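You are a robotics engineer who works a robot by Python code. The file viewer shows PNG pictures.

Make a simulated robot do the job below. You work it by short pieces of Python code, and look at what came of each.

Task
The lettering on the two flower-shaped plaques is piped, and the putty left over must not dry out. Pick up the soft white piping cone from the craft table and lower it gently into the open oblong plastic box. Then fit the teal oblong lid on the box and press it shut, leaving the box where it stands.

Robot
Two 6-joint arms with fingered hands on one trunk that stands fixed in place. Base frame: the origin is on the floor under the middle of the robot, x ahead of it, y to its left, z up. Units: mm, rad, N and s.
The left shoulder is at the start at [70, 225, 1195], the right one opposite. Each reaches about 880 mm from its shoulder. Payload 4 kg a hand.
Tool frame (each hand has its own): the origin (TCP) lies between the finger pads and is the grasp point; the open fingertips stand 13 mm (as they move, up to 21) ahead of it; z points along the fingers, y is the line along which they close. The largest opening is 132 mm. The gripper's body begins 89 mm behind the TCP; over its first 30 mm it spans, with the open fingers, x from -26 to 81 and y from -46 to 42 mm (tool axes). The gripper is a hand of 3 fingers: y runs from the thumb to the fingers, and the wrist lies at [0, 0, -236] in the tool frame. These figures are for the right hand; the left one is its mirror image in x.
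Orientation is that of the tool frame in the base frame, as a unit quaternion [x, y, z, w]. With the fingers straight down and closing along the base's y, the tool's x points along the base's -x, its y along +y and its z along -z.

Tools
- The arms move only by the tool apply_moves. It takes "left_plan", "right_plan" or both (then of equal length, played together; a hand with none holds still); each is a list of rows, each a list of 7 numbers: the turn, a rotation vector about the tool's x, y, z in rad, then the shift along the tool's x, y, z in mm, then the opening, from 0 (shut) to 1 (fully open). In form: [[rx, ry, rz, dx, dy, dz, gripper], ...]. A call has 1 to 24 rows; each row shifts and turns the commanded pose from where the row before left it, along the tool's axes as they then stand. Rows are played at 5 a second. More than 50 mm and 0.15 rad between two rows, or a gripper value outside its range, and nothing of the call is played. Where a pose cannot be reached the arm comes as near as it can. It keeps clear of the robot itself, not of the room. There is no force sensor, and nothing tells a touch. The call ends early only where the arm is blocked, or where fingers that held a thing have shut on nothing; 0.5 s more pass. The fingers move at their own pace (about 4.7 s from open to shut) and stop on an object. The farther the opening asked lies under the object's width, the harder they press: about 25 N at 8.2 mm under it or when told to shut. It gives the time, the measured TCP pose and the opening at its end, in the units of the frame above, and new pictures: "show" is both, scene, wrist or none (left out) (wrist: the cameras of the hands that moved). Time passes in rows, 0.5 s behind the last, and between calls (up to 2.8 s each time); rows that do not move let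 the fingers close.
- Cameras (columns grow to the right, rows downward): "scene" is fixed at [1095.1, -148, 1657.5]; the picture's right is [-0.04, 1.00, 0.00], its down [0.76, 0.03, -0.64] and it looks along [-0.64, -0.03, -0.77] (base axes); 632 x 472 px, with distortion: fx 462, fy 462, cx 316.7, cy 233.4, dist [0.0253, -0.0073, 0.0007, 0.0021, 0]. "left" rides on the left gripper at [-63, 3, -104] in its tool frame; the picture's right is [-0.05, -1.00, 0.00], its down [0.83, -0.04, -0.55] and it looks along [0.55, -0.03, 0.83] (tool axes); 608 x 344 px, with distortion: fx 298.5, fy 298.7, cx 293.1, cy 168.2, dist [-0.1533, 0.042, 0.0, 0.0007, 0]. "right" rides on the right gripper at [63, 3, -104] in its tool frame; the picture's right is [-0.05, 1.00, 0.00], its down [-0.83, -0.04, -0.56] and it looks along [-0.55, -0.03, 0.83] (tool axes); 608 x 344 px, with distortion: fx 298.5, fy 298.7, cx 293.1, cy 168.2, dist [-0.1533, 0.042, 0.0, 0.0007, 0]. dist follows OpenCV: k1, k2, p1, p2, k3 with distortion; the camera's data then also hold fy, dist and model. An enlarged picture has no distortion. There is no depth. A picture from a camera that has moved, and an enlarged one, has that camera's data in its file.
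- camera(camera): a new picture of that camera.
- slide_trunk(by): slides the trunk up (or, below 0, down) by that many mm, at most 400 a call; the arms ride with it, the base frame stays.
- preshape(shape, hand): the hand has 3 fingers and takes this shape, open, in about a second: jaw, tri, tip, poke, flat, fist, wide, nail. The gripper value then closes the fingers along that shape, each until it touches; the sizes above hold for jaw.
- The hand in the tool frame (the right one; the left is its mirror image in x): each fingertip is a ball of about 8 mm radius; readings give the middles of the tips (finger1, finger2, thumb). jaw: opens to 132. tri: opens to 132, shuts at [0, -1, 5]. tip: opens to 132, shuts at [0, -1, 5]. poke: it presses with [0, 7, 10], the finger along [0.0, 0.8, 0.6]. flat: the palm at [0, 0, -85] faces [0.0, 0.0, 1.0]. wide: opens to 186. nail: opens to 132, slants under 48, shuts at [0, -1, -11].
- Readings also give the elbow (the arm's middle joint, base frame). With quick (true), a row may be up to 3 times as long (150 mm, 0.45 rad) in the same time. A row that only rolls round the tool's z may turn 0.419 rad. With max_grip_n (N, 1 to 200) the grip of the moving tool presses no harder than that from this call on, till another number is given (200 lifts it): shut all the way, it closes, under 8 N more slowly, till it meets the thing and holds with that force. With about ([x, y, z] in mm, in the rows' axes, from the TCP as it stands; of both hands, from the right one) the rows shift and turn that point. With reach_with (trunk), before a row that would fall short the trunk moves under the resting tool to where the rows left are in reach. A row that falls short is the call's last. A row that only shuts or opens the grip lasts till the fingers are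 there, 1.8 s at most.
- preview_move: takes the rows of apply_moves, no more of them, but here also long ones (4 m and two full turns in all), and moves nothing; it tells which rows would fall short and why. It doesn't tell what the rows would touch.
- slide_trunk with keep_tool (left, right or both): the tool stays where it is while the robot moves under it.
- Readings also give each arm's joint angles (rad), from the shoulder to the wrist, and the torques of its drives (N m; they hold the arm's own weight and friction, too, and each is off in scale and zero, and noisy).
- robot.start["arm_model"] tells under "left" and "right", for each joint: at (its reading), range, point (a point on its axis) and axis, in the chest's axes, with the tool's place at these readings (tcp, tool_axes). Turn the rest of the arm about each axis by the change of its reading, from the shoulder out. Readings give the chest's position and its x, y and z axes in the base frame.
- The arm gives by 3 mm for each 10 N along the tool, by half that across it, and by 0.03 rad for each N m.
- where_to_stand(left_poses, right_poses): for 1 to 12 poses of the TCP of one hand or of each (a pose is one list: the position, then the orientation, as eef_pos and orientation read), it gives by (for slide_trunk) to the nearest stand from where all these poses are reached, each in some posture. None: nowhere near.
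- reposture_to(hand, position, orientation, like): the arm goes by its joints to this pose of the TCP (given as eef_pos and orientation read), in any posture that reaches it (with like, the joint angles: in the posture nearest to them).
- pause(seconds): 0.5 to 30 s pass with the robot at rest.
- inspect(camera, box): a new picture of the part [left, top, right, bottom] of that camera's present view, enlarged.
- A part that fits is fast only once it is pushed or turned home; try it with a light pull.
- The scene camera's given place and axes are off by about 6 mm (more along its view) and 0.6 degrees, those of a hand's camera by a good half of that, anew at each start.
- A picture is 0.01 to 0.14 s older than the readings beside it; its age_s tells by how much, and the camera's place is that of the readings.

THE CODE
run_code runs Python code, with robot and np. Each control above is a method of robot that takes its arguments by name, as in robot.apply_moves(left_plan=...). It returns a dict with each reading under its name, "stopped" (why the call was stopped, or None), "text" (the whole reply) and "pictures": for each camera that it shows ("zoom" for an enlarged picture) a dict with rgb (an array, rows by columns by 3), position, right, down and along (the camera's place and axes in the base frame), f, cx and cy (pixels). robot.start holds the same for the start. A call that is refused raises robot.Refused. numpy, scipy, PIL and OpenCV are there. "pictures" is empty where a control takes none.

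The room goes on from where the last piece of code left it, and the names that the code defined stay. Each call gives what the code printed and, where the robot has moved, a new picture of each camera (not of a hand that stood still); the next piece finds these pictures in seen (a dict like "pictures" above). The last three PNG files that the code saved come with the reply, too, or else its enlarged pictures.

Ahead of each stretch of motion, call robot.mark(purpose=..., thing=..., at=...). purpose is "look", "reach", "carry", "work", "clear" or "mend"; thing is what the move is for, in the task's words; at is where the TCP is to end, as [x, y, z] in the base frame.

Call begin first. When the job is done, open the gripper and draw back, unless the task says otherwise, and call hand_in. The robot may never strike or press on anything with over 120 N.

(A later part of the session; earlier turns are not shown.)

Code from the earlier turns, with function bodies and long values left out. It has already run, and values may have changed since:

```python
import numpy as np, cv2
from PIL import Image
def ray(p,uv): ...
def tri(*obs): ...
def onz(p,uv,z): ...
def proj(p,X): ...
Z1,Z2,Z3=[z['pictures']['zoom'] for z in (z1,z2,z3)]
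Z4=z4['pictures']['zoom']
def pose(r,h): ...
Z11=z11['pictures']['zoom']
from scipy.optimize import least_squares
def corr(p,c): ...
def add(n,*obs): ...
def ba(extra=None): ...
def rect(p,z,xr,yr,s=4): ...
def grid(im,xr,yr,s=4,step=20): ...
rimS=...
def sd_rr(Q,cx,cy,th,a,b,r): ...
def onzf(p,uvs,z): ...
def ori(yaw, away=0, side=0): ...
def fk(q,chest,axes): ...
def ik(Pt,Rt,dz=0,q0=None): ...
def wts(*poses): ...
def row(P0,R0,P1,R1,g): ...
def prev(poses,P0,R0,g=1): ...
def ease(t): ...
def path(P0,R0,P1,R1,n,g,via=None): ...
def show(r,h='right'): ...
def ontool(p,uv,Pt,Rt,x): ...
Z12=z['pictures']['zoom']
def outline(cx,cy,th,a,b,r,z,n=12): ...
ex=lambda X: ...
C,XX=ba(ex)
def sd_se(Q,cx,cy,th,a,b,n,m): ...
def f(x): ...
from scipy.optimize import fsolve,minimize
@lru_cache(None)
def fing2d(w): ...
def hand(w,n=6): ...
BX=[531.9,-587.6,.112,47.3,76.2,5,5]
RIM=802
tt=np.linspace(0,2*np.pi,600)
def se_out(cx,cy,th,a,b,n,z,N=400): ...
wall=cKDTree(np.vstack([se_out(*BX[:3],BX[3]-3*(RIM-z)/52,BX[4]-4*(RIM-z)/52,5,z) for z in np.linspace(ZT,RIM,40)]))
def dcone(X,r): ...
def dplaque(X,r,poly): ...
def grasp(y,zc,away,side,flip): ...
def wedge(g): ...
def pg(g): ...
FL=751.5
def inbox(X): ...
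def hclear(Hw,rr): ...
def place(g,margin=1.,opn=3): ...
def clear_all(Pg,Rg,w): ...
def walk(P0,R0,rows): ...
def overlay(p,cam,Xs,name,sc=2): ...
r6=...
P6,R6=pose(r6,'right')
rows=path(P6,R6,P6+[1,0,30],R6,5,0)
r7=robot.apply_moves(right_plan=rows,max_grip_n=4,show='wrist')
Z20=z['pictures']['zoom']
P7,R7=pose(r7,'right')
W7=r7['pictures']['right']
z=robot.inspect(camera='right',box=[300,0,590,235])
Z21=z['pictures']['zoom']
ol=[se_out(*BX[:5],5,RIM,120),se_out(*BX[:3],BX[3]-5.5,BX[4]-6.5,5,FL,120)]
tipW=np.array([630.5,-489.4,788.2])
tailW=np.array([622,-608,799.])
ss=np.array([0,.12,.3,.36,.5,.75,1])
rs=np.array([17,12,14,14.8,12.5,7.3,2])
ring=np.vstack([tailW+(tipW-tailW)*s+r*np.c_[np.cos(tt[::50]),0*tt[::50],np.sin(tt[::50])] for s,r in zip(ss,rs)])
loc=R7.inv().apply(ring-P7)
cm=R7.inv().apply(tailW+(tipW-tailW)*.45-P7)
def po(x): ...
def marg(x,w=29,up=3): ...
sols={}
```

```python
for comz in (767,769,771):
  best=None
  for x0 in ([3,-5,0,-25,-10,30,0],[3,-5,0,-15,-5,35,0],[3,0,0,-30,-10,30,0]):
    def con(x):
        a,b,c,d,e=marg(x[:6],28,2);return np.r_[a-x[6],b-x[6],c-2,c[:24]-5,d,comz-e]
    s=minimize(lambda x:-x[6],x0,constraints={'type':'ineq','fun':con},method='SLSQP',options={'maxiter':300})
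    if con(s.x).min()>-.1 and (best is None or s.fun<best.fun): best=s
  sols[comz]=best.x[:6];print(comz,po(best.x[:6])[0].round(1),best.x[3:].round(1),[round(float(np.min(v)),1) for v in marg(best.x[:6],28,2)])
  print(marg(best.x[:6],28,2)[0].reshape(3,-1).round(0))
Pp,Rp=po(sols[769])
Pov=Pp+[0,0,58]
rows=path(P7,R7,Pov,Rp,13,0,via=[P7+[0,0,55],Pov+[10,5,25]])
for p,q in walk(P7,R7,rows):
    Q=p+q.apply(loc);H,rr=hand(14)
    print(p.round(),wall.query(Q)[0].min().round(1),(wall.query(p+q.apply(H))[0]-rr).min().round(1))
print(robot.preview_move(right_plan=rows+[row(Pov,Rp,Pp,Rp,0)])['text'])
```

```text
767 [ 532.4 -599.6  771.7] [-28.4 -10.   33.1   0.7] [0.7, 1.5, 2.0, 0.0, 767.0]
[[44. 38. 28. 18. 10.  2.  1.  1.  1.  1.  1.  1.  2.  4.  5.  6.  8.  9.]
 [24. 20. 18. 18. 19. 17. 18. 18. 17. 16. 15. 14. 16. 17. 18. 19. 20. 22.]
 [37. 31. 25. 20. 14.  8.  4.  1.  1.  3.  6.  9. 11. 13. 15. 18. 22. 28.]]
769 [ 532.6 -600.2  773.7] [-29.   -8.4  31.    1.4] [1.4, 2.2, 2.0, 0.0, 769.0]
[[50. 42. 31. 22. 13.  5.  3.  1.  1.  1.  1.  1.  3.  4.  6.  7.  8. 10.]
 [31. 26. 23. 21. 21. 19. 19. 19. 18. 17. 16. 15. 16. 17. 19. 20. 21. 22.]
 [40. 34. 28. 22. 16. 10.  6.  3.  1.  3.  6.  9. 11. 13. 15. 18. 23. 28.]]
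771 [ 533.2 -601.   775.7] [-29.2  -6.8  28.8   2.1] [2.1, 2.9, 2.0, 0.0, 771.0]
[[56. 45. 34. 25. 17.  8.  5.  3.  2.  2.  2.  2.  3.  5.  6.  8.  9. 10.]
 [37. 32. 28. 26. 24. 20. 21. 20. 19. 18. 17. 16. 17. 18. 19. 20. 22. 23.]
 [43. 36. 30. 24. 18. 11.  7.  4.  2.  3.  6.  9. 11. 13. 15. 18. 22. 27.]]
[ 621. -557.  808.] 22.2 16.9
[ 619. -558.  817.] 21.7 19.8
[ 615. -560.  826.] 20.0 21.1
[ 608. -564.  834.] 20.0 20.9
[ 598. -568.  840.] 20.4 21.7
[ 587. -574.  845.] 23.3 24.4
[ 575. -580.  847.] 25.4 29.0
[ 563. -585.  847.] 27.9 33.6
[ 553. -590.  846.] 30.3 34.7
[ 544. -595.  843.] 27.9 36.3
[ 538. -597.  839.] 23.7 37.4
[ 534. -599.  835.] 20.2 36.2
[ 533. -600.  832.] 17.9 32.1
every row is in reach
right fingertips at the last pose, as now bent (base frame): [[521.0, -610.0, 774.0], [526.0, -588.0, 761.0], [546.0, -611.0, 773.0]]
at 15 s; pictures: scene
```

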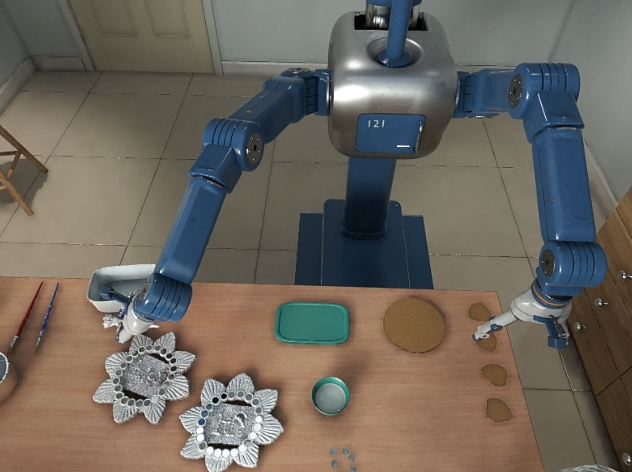

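```python
Pov=Pp+[0,0,30]
rows=path(P7,R7,Pov,Rp,16,0,via=[P7+[0,0,65],Pov+[0,0,70]])
for p,q in walk(P7,R7,rows)[-7:]:
    Q=p+q.apply(loc);H,rr=hand(14)
    print(p.round(),wall.query(Q)[0].min().round(1),(wall.query(p+q.apply(H))[0]-rr).min().round(1))
ok=min(wall.query(p+q.apply(loc))[0].min() for p,q in walk(P7,R7,rows))
print(ok)
if ok>3:
    r8=robot.apply_moves(right_plan=rows,show='wrist');show(r8)
    P8,R8=pose(r8,'right');print(P8-Pov,(R8*Rp.inv()).as_rotvec())
    overlay(r8['pictures']['right'],'right',ol+[P8+R8.apply(loc)],'a.png')
    z=robot.inspect(camera='scene',box=[70,235,190,325]);Z22=z['pictures']['zoom']
    overlay(Z22,'scene',ol+[P8+R8.apply(loc)],'b.png')
```

```text
[ 557. -588.  849.] 31.4 36.4
[ 549. -592.  844.] 29.8 34.6
[ 542. -596.  837.] 23.4 32.7
[ 537. -598.  829.] 17.5 30.6
[ 534. -599.  820.] 13.0 25.8
[ 533. -600.  811.] 7.7 18.8
[ 533. -600.  804.] 6.0 13.4
5.96965495718601
stopped None t 18.9
  eef_pos [532.6, -600.1, 803.4]
  orientation [-0.473, 0.837, -0.199, -0.192]
  gripper_width 8.1
  fingertips [[11.8, 5.8, 6.8], [-12.1, 13.4, 4.7], [-0.2, -16.4, 3.5]]
  joint angles [2.368, 0.644, 0.0, 1.349, 1.969, 1.11, 0.71]
  joint torques [13.4, -5.22, 1.96, -4.94, -0.8, -0.01, 0.18]
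  chest [18.9, -0.4, 1005.0]
[-0.04361859  0.09563368 -0.30234581] [-0.00267316 -0.00442288  0.00543889]
at 19 s; pictures: scene, right, a.png, b.png
```

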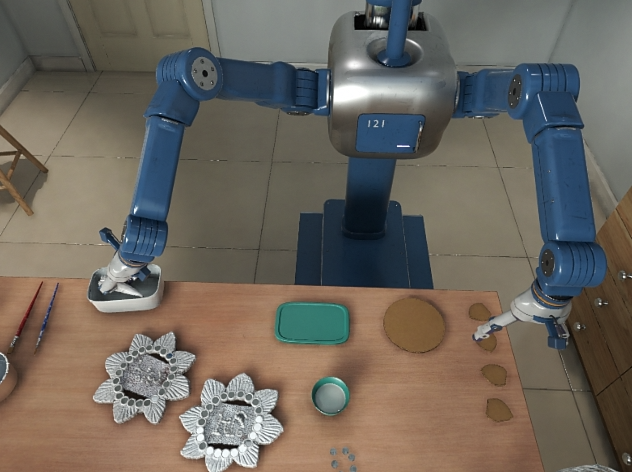

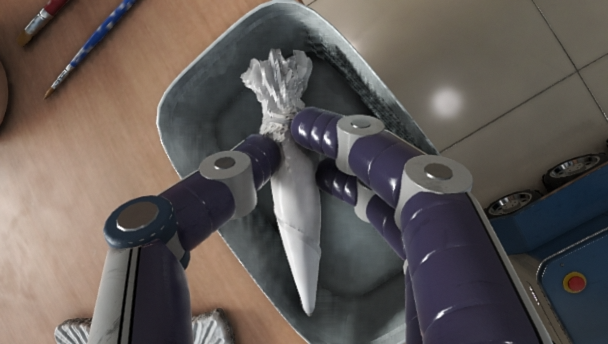

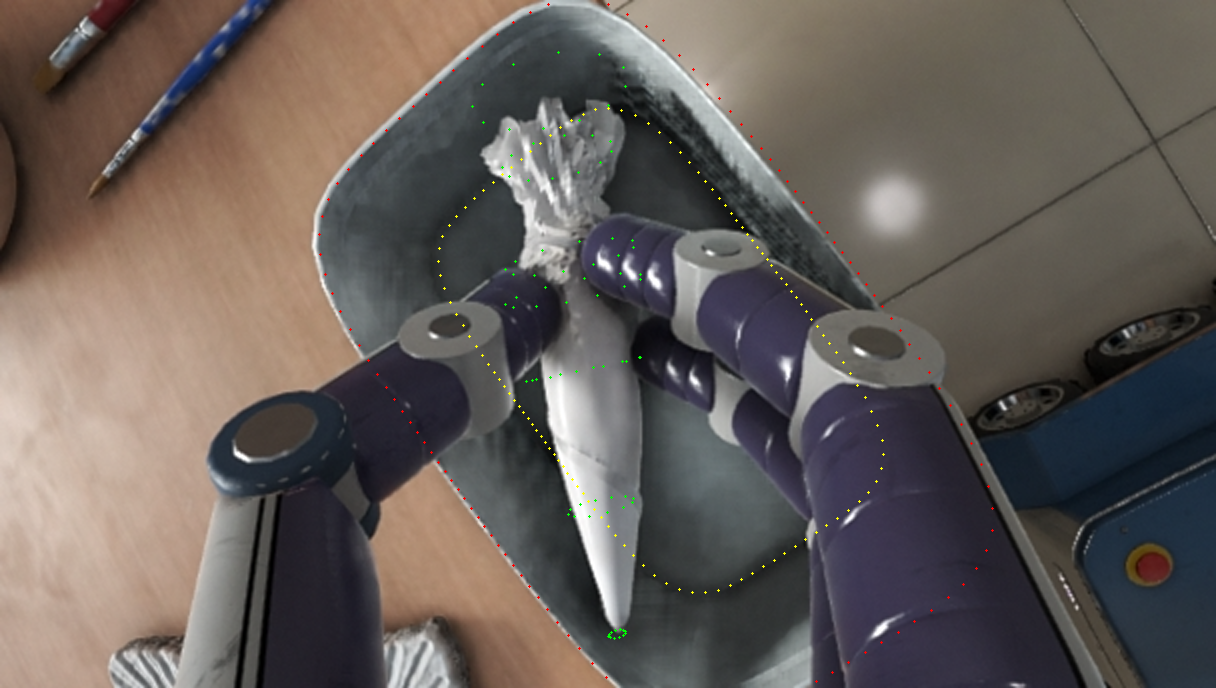

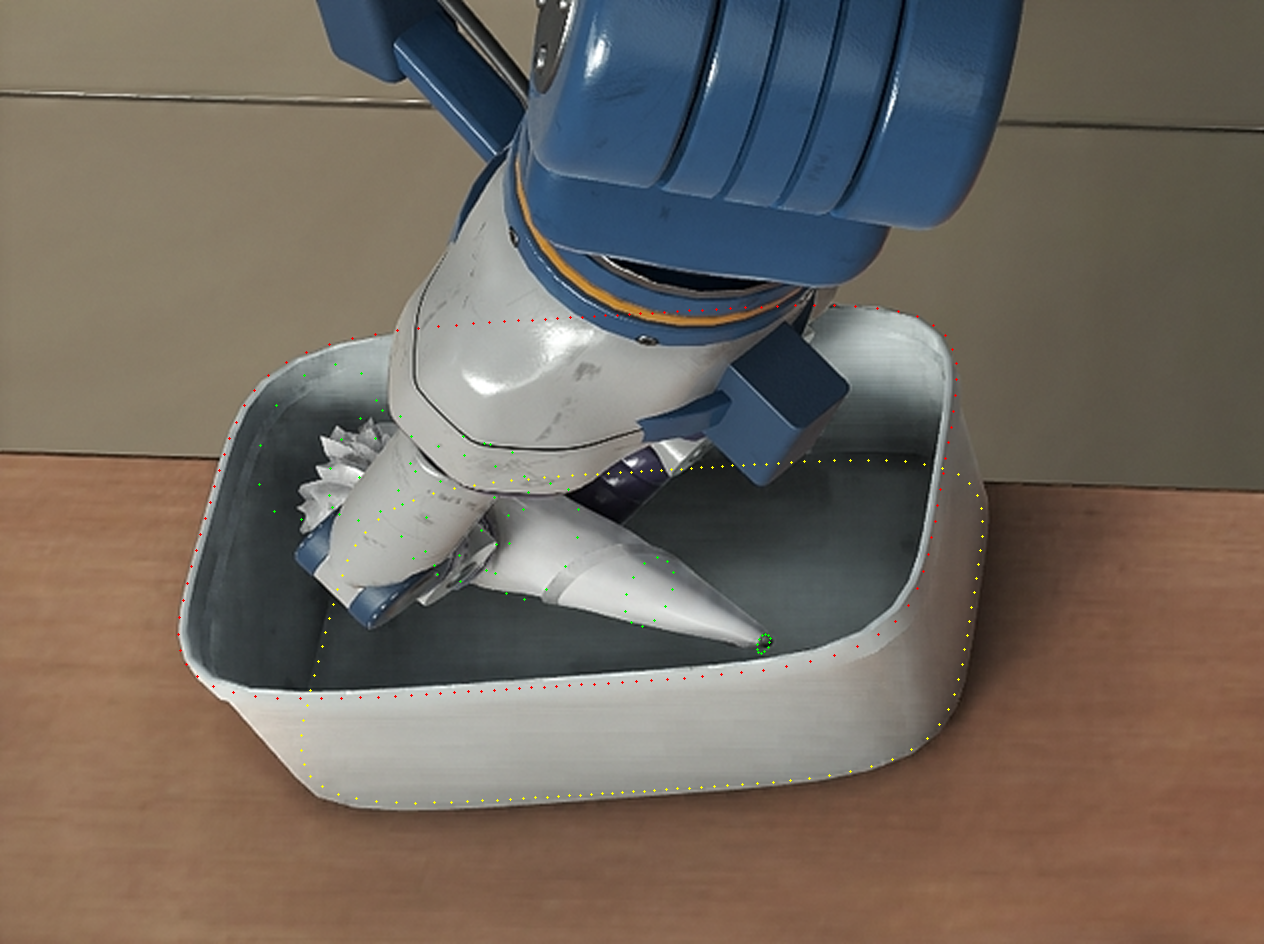

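```python
rows=path(P8,R8,[533.3,-600.5,773.8],R8,8,0)
r9=robot.apply_moves(right_plan=rows,show='wrist');show(r9)
P9,R9=pose(r9,'right')
overlay(r9['pictures']['right'],'right',ol,'a.png')
z=robot.inspect(camera='scene',box=[70,235,190,325]);Z22=z['pictures']['zoom']
overlay(Z22,'scene',ol,'b.png')
```

```text
stopped None t 20.9
  eef_pos [533.6, -602.1, 776.3]
  orientation [-0.473, 0.836, -0.201, -0.192]
  gripper_width 7.7
  fingertips [[12.2, 4.6, 5.2], [-12.1, 13.4, 4.7], [-0.2, -16.4, 3.5]]
  joint angles [2.302, 0.641, 0.0, 1.333, 1.97, 1.058, 0.735]
  joint torques [16.0, -2.95, 1.38, -3.15, -0.58, 0.04, 0.06]
  chest [18.4, 0.0, 1005.1]
at 21 s; pictures: scene, right, a.png, b.png
```

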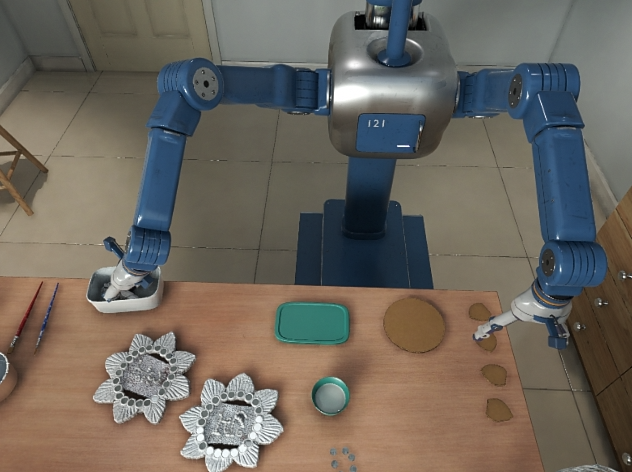

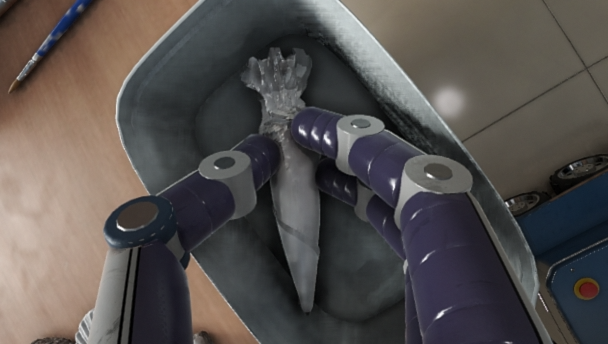

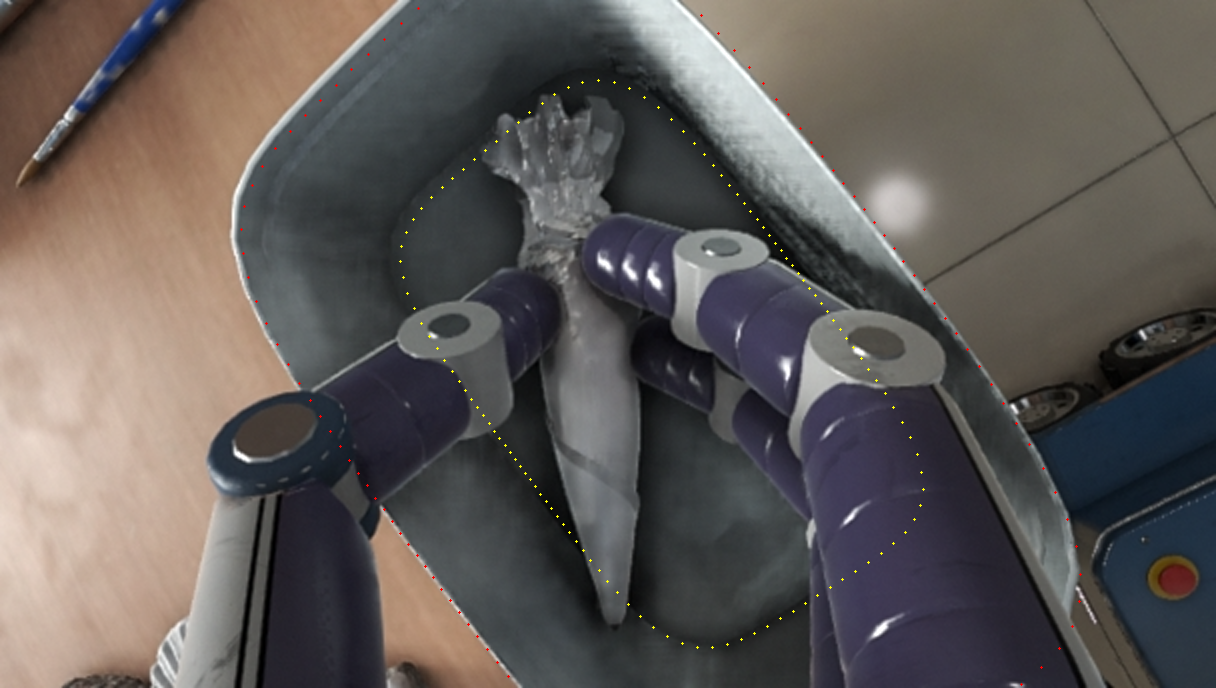

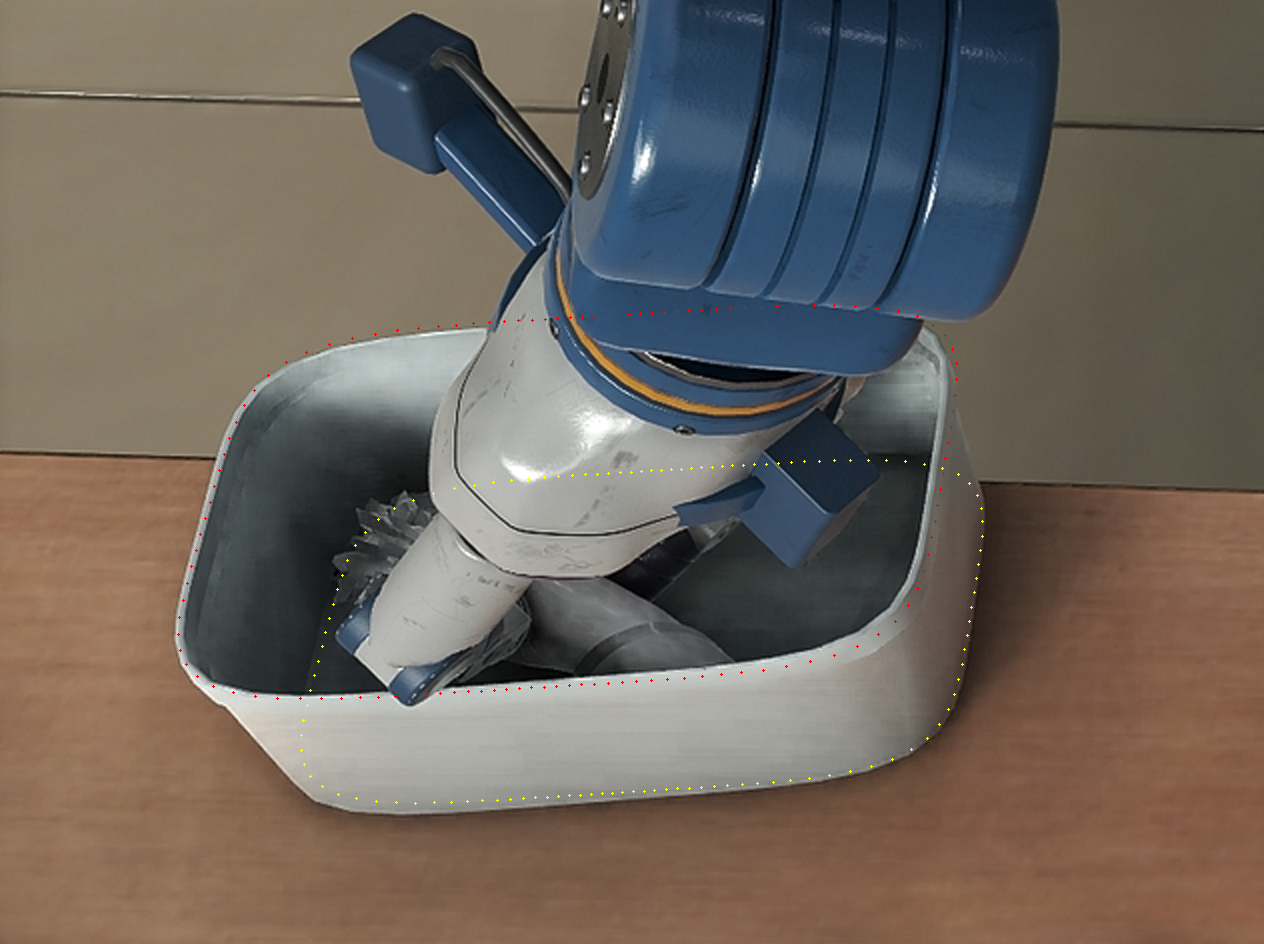

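```python
robot.mark(purpose='clear',thing='piping cone',at=[533,-590,850])
up=lambda Rm,d,g:[0,0,0]+[float(v) for v in Rm.inv().apply(d)]+[g]
rows=[up(R9,[0,0,1.2],w/132) for w in (16,20,24,28)]
r10=robot.apply_moves(right_plan=rows,show='wrist');show(r10)
P10,R10=pose(r10,'right')
overlay(r10['pictures']['right'],'right',ol,'a.png')
z=robot.inspect(camera='scene',box=[70,235,190,325]);Z22=z['pictures']['zoom']
overlay(Z22,'scene',ol,'b.png')
```

```text
stopped None t 22.2
  eef_pos [533.5, -600.7, 778.5]
  orientation [-0.473, 0.836, -0.201, -0.192]
  gripper_width 31.2
  fingertips [[12.1, 21.1, 5.3], [-11.5, 21.9, 5.1], [0.4, -25.0, 4.0]]
  joint angles [2.307, 0.641, 0.0, 1.335, 1.972, 1.063, 0.731]
  joint torques [15.36, -3.36, 1.51, -3.37, -0.91, 0.06, 0.02]
  chest [18.7, -0.3, 1005.0]
at 22 s; pictures: scene, right, a.png, b.png
```

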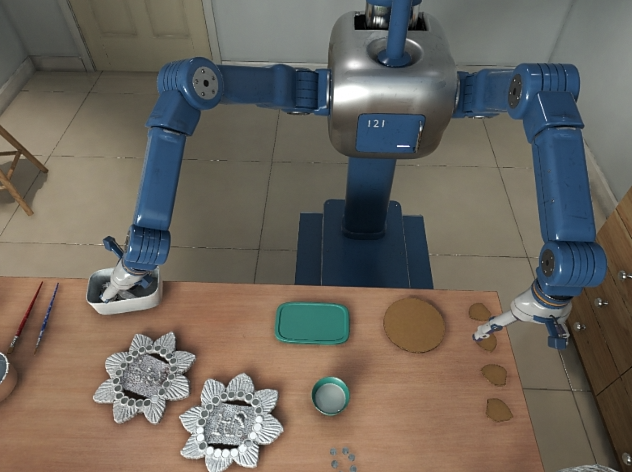

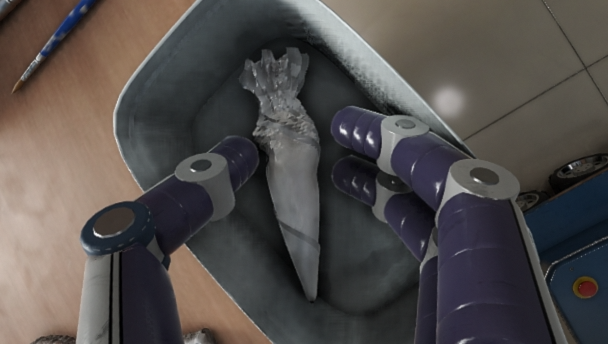

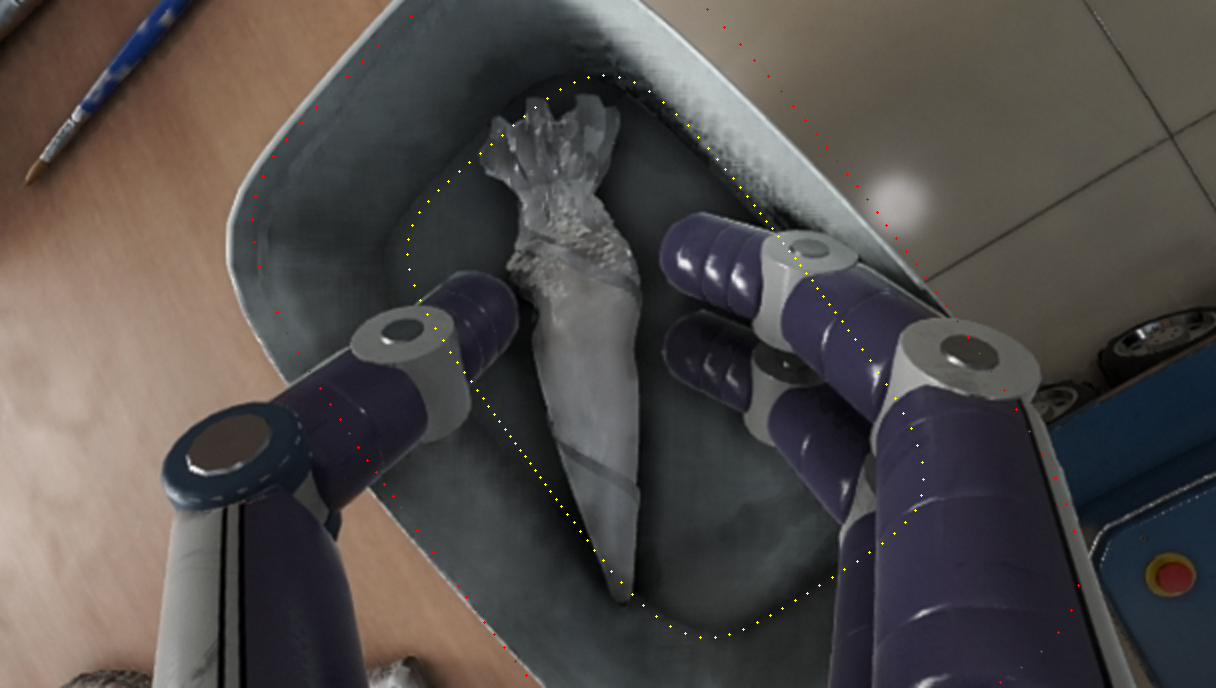

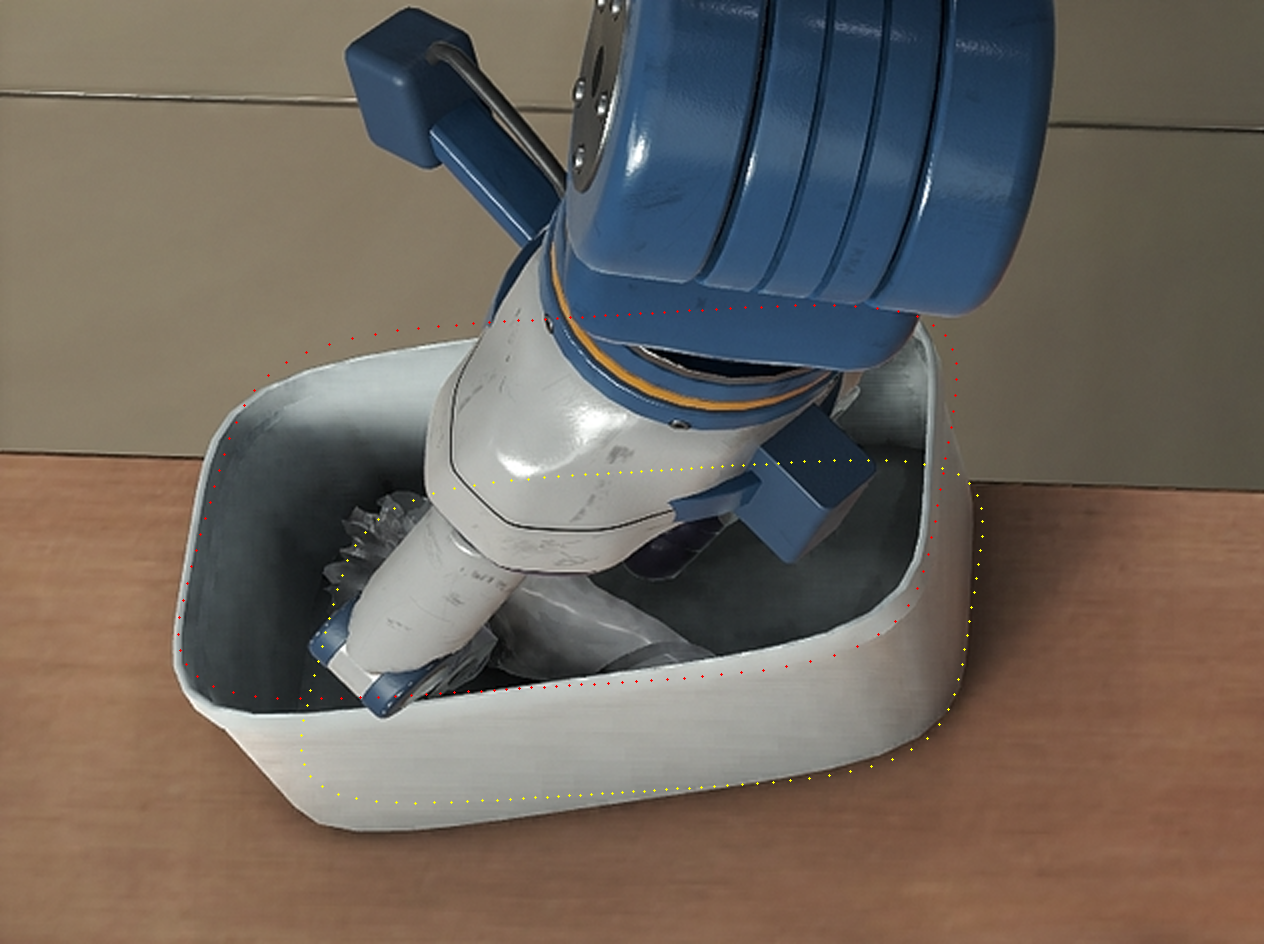

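```python
robot.mark(purpose='clear',thing='piping cone',at=[530,-600,885])
steps=[2,4,6,8,10,12,12,12,11,10,8,6,4,2]
rows=[];zz=0
for d in steps:
    zz+=d;rows.append(up(R10,[0,0,d],(28 if zz<50 else 88)/132))
r11=robot.apply_moves(right_plan=rows,show='wrist');show(r11)
P11,R11=pose(r11,'right')
z=robot.inspect(camera='scene',box=[80,252,172,321]);Z23=z['pictures']['zoom']
```

```text
stopped stopped in row 2 (right hand): the held thing left the tool; the commanded pose is now the measured one t 23.0
  eef_pos [533.4, -601.1, 783.6]
  orientation [-0.474, 0.836, -0.2, -0.191]
  gripper_width 27.9
  fingertips [[11.8, 22.6, 5.2], [-11.5, 21.9, 5.1], [0.8, -23.0, 4.2]]
  joint angles [2.32, 0.639, 0.0, 1.335, 1.974, 1.073, 0.724]
  joint torques [16.11, -3.97, 1.86, -3.59, -0.6, 0.13, -0.11]
  chest [18.8, -0.3, 1005.0]
at 23 s; pictures: scene, right, 100_zoom.png
```

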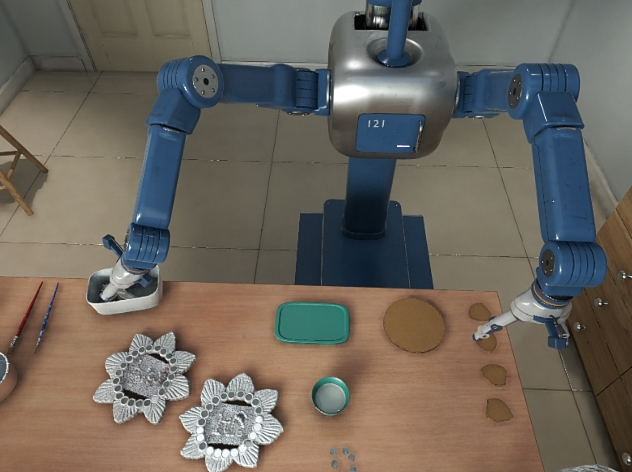

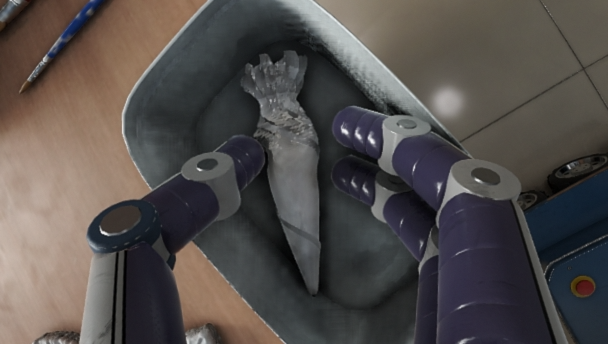

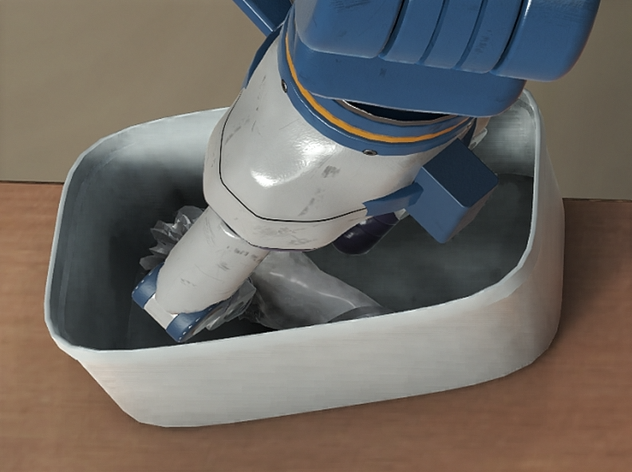

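```python
steps=[4,7,10,12,12,12,12,11,9,7,5,2]
rows=[];zz=0
for d in steps:
    zz+=d;rows.append(up(R11,[0,0,d],(28 if zz<45 else 88)/132))
r12=robot.apply_moves(right_plan=rows,show='wrist');show(r12)
P12,R12_=pose(r12,'right')
z=robot.inspect(camera='scene',box=[80,252,172,321]);Z23=z['pictures']['zoom']
z=robot.inspect(camera='right',box=[160,40,440,320]);Z24=z['pictures']['zoom']
```

```text
stopped None t 25.7
  eef_pos [533.1, -599.8, 887.6]
  orientation [-0.475, 0.836, -0.2, -0.191]
  gripper_width 86.0
  fingertips [[12.3, 52.0, 4.6], [-12.6, 51.9, 4.5], [-0.3, -52.8, 3.8]]
  joint angles [2.508, 0.62, 0.0, 1.302, 2.018, 1.253, 0.59]
  joint torques [15.42, -5.34, 1.09, -4.48, -0.91, 0.13, -0.06]
  chest [18.7, -0.4, 1005.0]
at 26 s; pictures: scene, right, 103_zoom.png, 104_zoom.png
```

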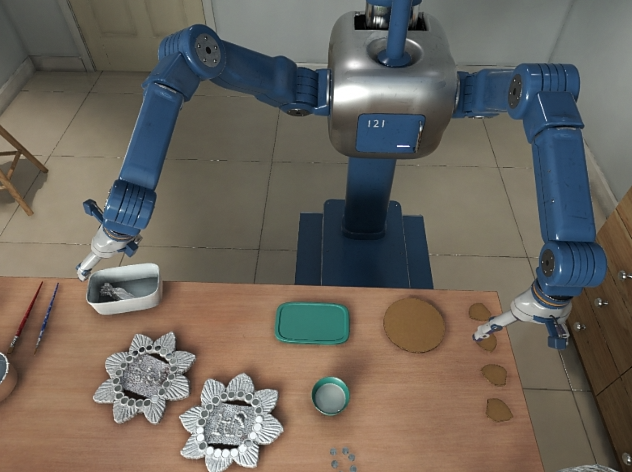

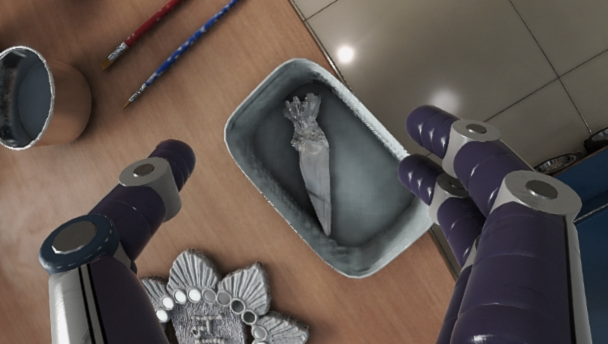

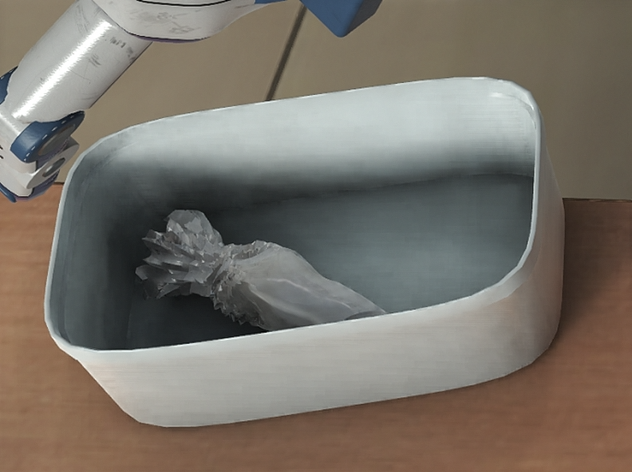

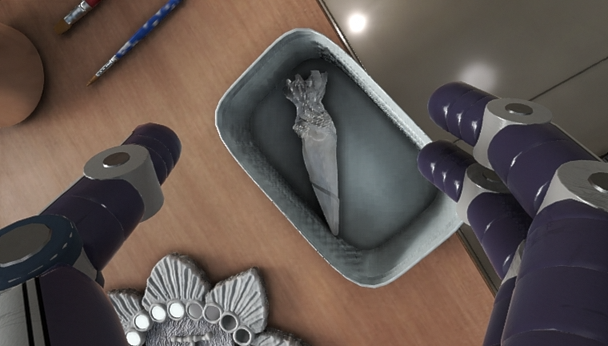

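```python
Z25=robot.inspect(camera='right',box=[210,50,430,175])['pictures']['zoom']
Z26=robot.inspect(camera='right',box=[230,165,450,290])['pictures']['zoom']
rim23=[(160,119),(260,101),(360,86),(440,78),(480,77),(510,81),(531,94),(540,115),(539,180),(534,235),(524,268),(503,289),(470,299),(380,316),(280,332),(180,346),(120,351),(85,351),(58,342),(45,320),(45,290),(53,240),(63,190),(76,158),(98,139),(125,128)]
rim24=[(216,120),(224,98),(255,64),(285,34),(300,29),(318,32),(345,53),(385,94),(420,131),(461,224),(430,255),(395,280),(373,287),(352,282),(325,261),(280,214),(240,168),(222,140)]
def fitbox(obs,x0,free):
    x0=np.array(x0,float)
    def f(v):
        x=x0.copy();x[free]=v
        return np.concatenate([sd_se(onzf(corr(p,C[c]),u,x[7]),*x[:7]) for c,p,u in obs])
    s=least_squares(f,x0[free]);x=x0.copy();x[free]=s.x;return x.round(3),np.sqrt(np.mean(s.fun**2)).round(2)
np.set_printoptions(suppress=True,linewidth=150)
x0=[532,-590,.17,47.3,76,4.8,4.8,802]
print(fitbox([('scene',Z11,rimS)],x0,[0,1,2,3,4]))
print(fitbox([('scene',Z23,rim23)],x0,[0,1,2,3,4]))
print(fitbox([('right',Z24,rim24)],x0,[0,1,2,3,4]))
b,_=fitbox([('scene',Z23,rim23),('right',Z24,rim24)],x0,[0,1,2,3,4,5,6,7]);print(b,_)
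o=[se_out(*b[:5],b[5:7].mean(),b[7],150)]
overlay(Z25,'right',o,'a.png');overlay(Z26,'right',o,'b.png');overlay(Z23,'scene',o,'c.png')
for yaw in (180,):
    Rl=ori(yaw);print(Rl.as_quat(),ik(np.array([570,-171,870.]),Rl,-190,[2.3,0,0,1.4,0,-.9,0]),ik(np.array([515,-590,830.]),ori(190),-190,[2.3,0.7,0,1.,-.5,-1.2,-.5]))
```

```text
(array([ 531.88 , -587.504,    0.115,   47.002,   76.193,    4.8  ,    4.8  ,  802.   ]), np.float64(0.41))
(array([ 533.092, -589.799,    0.211,   46.772,   76.251,    4.8  ,    4.8  ,  802.   ]), np.float64(0.5))
(array([ 533.181, -588.425,    0.214,   46.894,   76.053,    4.8  ,    4.8  ,  802.   ]), np.float64(0.57))
[ 533.422 -589.003    0.211   46.681   75.845    5.161    4.598  802.75 ] 0.64
[0.70710678 0.70710678 0.         0.        ] (array([ 2.51, -0.14, -0.  ,  1.49,  0.14, -1.02,  0.01]), np.float64(0.0), array([ 283., -179., 1246.])) (array([ 2.44,  0.83, -0.  ,  1.1 , -0.64, -1.22, -0.54]), np.float64(0.0), array([ 235., -464., 1152.]))
at 26 s; pictures: a.png, b.png, c.png
```

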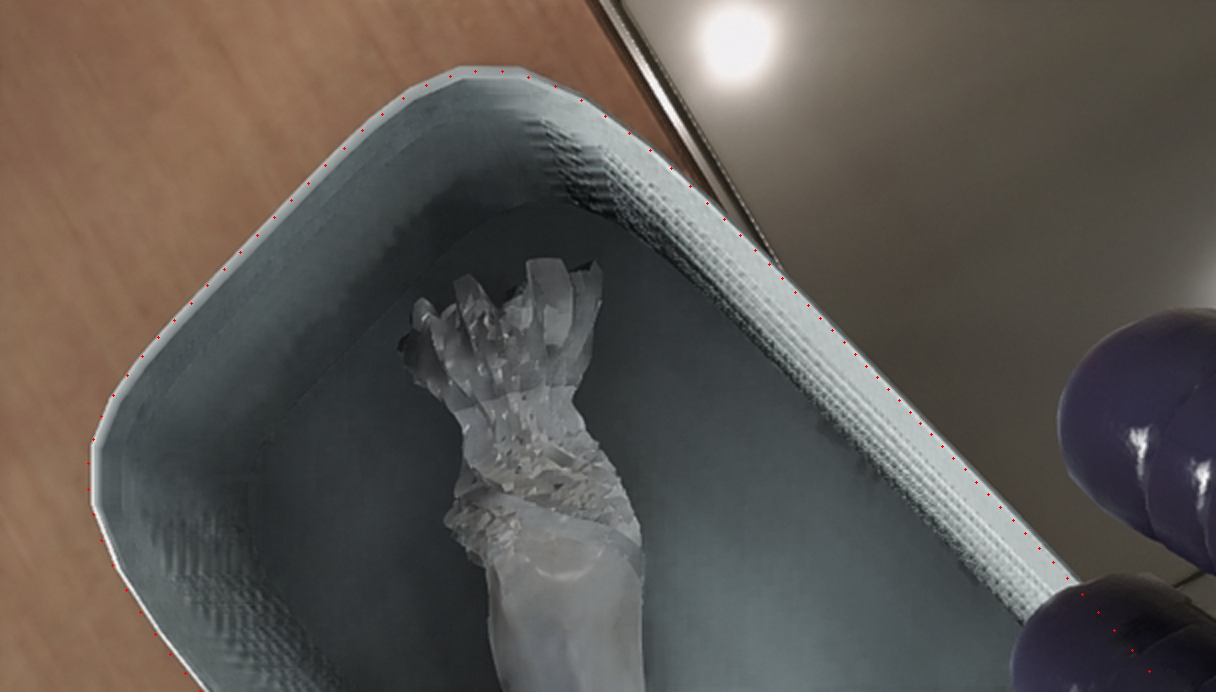

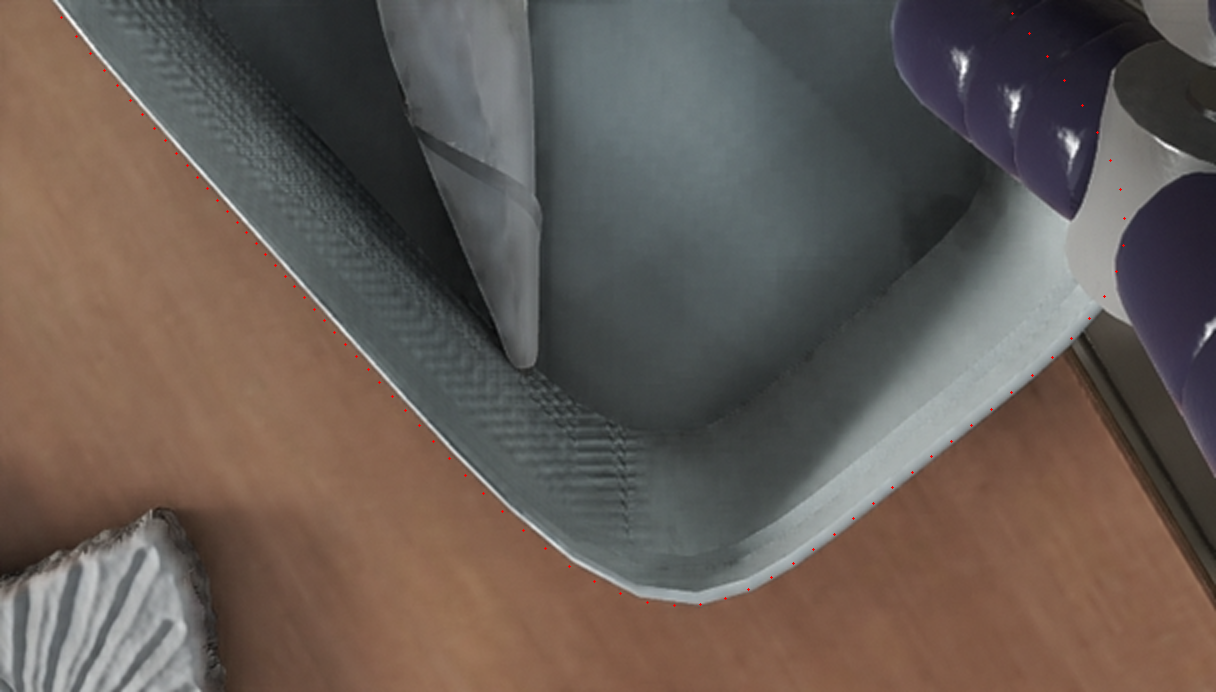

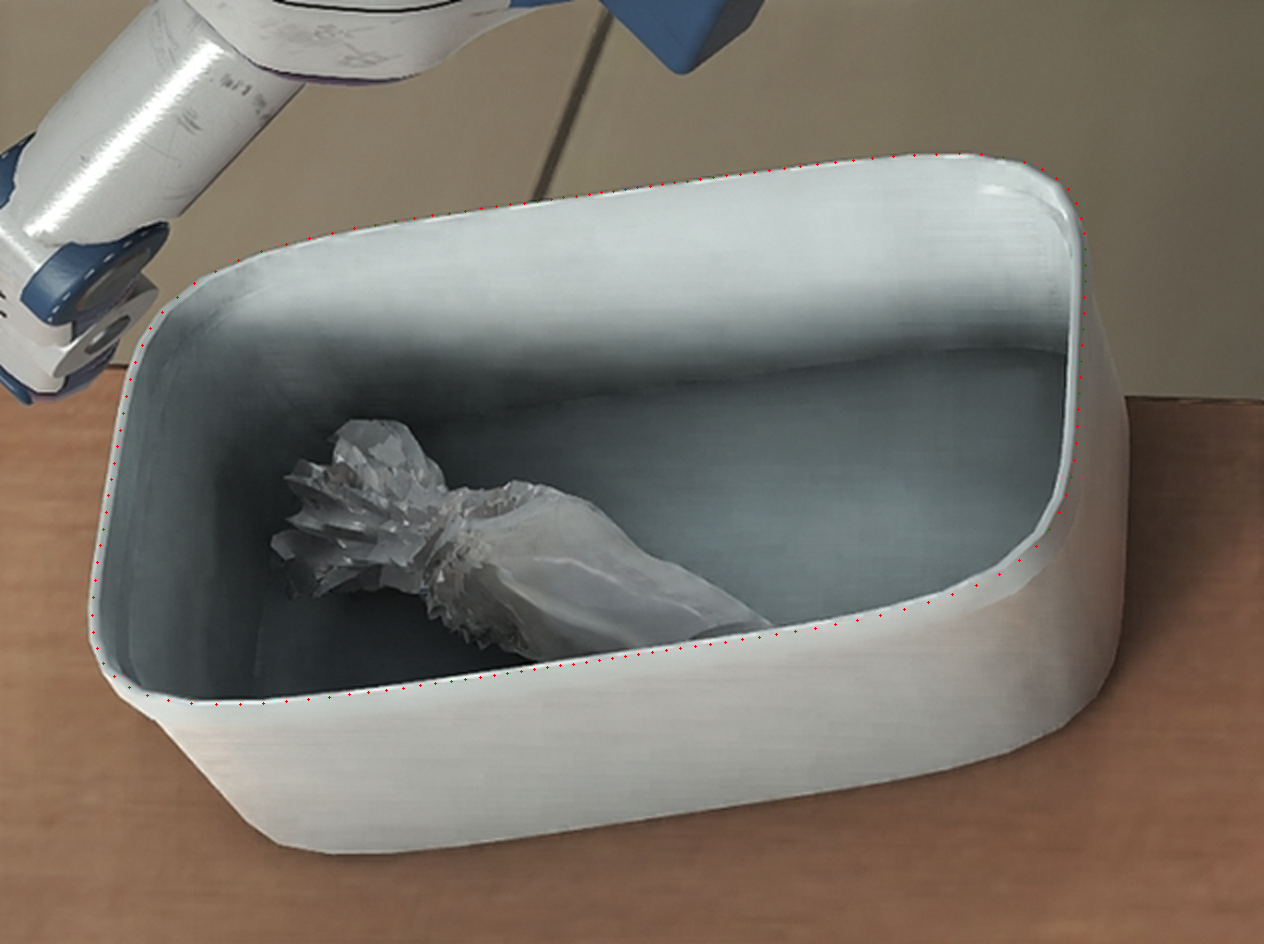

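```python
BOX=np.array([533.2,-589.0,.212]);RIM=802.5
Rl0=ori(180,0,18);Pl0=np.array([590,-171,872.])
q1,e,_=ik(Pl0+[-17,0,11],Rl0,-190,[2.4,0,0,1.4,0,-.9,0]);q1[2]=0;print(q1,e)
q0=np.array(r12['right_joint angles'])
pp=np.array([fk(q0+(q1-q0)*t,np.array(r12['chest position']),r12['chest axes'])[0]+[17,0,-11] for t in np.linspace(0,1,11)]);print(pp.round())
if pp[:,2].min()>850:
    robot.mark(purpose='reach',thing='teal oblong lid',at=[590,-171,763])
    try:
        r13=robot.reposture_to(hand='right',position=Pl0.tolist(),orientation=Rl0.as_quat().tolist(),like=q1.tolist());show(r13);print(r13['text'][:300])
    except robot.Refused as ex_: print('refused',ex_)
```

```text
[ 2.51  0.05  0.    1.49  0.32 -1.05 -0.19] 0.0
[[ 530. -600.  885.]
 [ 599. -607.  914.]
 [ 666. -587.  948.]
 [ 726. -542.  978.]
 [ 769. -475.  998.]
 [ 792. -397. 1001.]
 [ 789. -317.  988.]
 [ 762. -247.  962.]
 [ 714. -196.  927.]
 [ 652. -171.  894.]
 [ 584. -171.  871.]]
stopped None t 29.0
  eef_pos [590.0, -171.0, 871.9]
  orientation [0.699, 0.699, 0.11, -0.109]
  gripper_width 86.4
  fingertips [[12.3, 52.0, 4.6], [-12.6, 51.9, 4.5], [-0.3, -52.8, 3.8]]
  joint angles [2.515, 0.049, 0.0, 1.497, 0.319, -1.03, -0.201]
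  joint torques [16.22, 3.23, 2.11, -5.5, -0.08, -0.22, -0.14]
  chest [18.8, -0.4, 1005.0]
clock: 29.0
left_eef_pos: [659.3, 224.8, 847.7]
left_orientation: [0.0, 1.0, 0.0, 0.0]
left_gripper_width: 131.9
left_shape: jaw
left_fingertips: [[-12.6, 73.6, 4.7], [12.0, 73.8, 4.9], [0.0, -74.9, 4.6]]
left_joint angles: [2.279, 0.0, 0.0, 1.108, 0.0, -1.155, 1.571]
left_joint torques: [12.68, 0.6
at 29 s; pictures: scene, right
```

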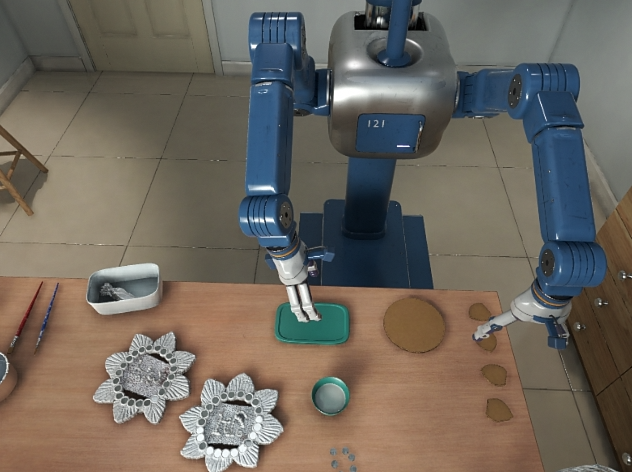

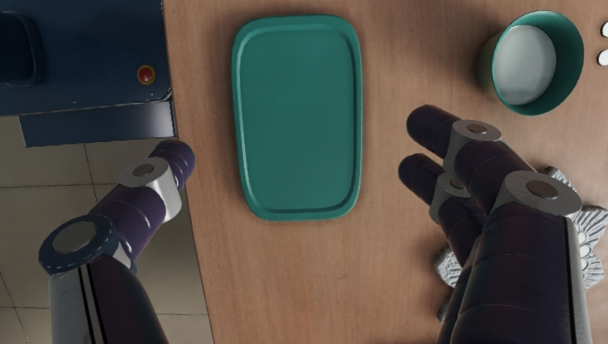

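```python
P13,R13=pose(r13,'right')
Z27=robot.inspect(camera='right',box=[190,0,410,235])['pictures']['zoom']
def teal(p):
    h=cv2.cvtColor(cv2.GaussianBlur(p['rgb'],(3,3),0),cv2.COLOR_RGB2HSV)
    m=((h[...,0]>65)&(h[...,0]<95)&(h[...,1]>60)).astype(np.uint8)
    m=cv2.morphologyEx(m,cv2.MORPH_CLOSE,np.ones((5,5),np.uint8))
    cs,_=cv2.findContours(m,cv2.RETR_EXTERNAL,cv2.CHAIN_APPROX_NONE)
    return max(cs,key=cv2.contourArea)[:,0].astype(float)
def lidfit(obs,x0,free):
    x0=np.array(x0,float);rays=[]
    for c,p,u in obs:
        pc=corr(p,C[c]);rays.append((pc['position'],np.array([ray(pc,w)[1] for w in u])))
    def f(v):
        x=x0.copy();x[free]=v;r=[]
        for o,d in rays:
            r.append(np.min([sd_se(o+d*((z-o[2])/d[:,2])[:,None],*x[:7]) for z in np.linspace(x[7],x[8],4)],0))
        return np.concatenate(r)
    s=least_squares(f,x0[free],loss='soft_l1');x=x0.copy();x[free]=s.x;return x.round(3),np.sqrt(np.mean(s.fun**2)).round(2)
ob=[('right',Z27,teal(Z27)[::5]),('scene',Z2,teal(Z2)[::8]),('left',Z4,teal(Z4)[::8])]
x0=[590,-171,0,49,80,5,5,750,759]
for o in ob: print(o[0],lidfit([o],x0,[0,1,2,3,4,5,6]))
print(lidfit(ob,x0,[0,1,2,3,4,5,6,7,8]))
xr=(525,655);yr=(-265,-75)
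ims=[grid(rect(corr(Z,C[c]),758,xr,yr,4),xr,yr,4,10) for c,Z,_ in ob]
Image.fromarray(np.vstack([np.hstack(ims[:2]),np.hstack([ims[2],0*ims[2]])])).save('a.png')
Z28=robot.inspect(camera='left',box=[540,150,608,240])['pictures']['zoom'];Image.fromarray(Z28['rgb']).save('b.png')
Z29=robot.inspect(camera='right',box=[235,165,370,235])['pictures']['zoom'];Image.fromarray(Z29['rgb']).save('c.png')
```

```text
right (array([ 589.054, -170.945,    0.002,   49.017,   80.32 ,    4.823,    4.885,  750.   ,  759.   ]), np.float64(0.18))
scene (array([ 590.251, -170.753,    0.001,   48.951,   80.693,    4.598,    4.906,  750.   ,  759.   ]), np.float64(0.16))
code16:11: RuntimeWarning: invalid value encountered in power
  F=u**n+v**m-1;g=np.hypot(n*u**(n-1)/a,m*v**(m-1)/b);return F/g
left (array([ 591.539, -166.575,    0.008,   48.662,   78.456,    4.609,    5.198,  750.   ,  759.   ]), np.float64(0.22))
(array([ 589.033, -170.971,    0.001,   50.192,   81.594,    4.646,    5.043,  749.165,  753.409]), np.float64(0.78))
at 29 s; pictures: a.png, b.png, c.png
```

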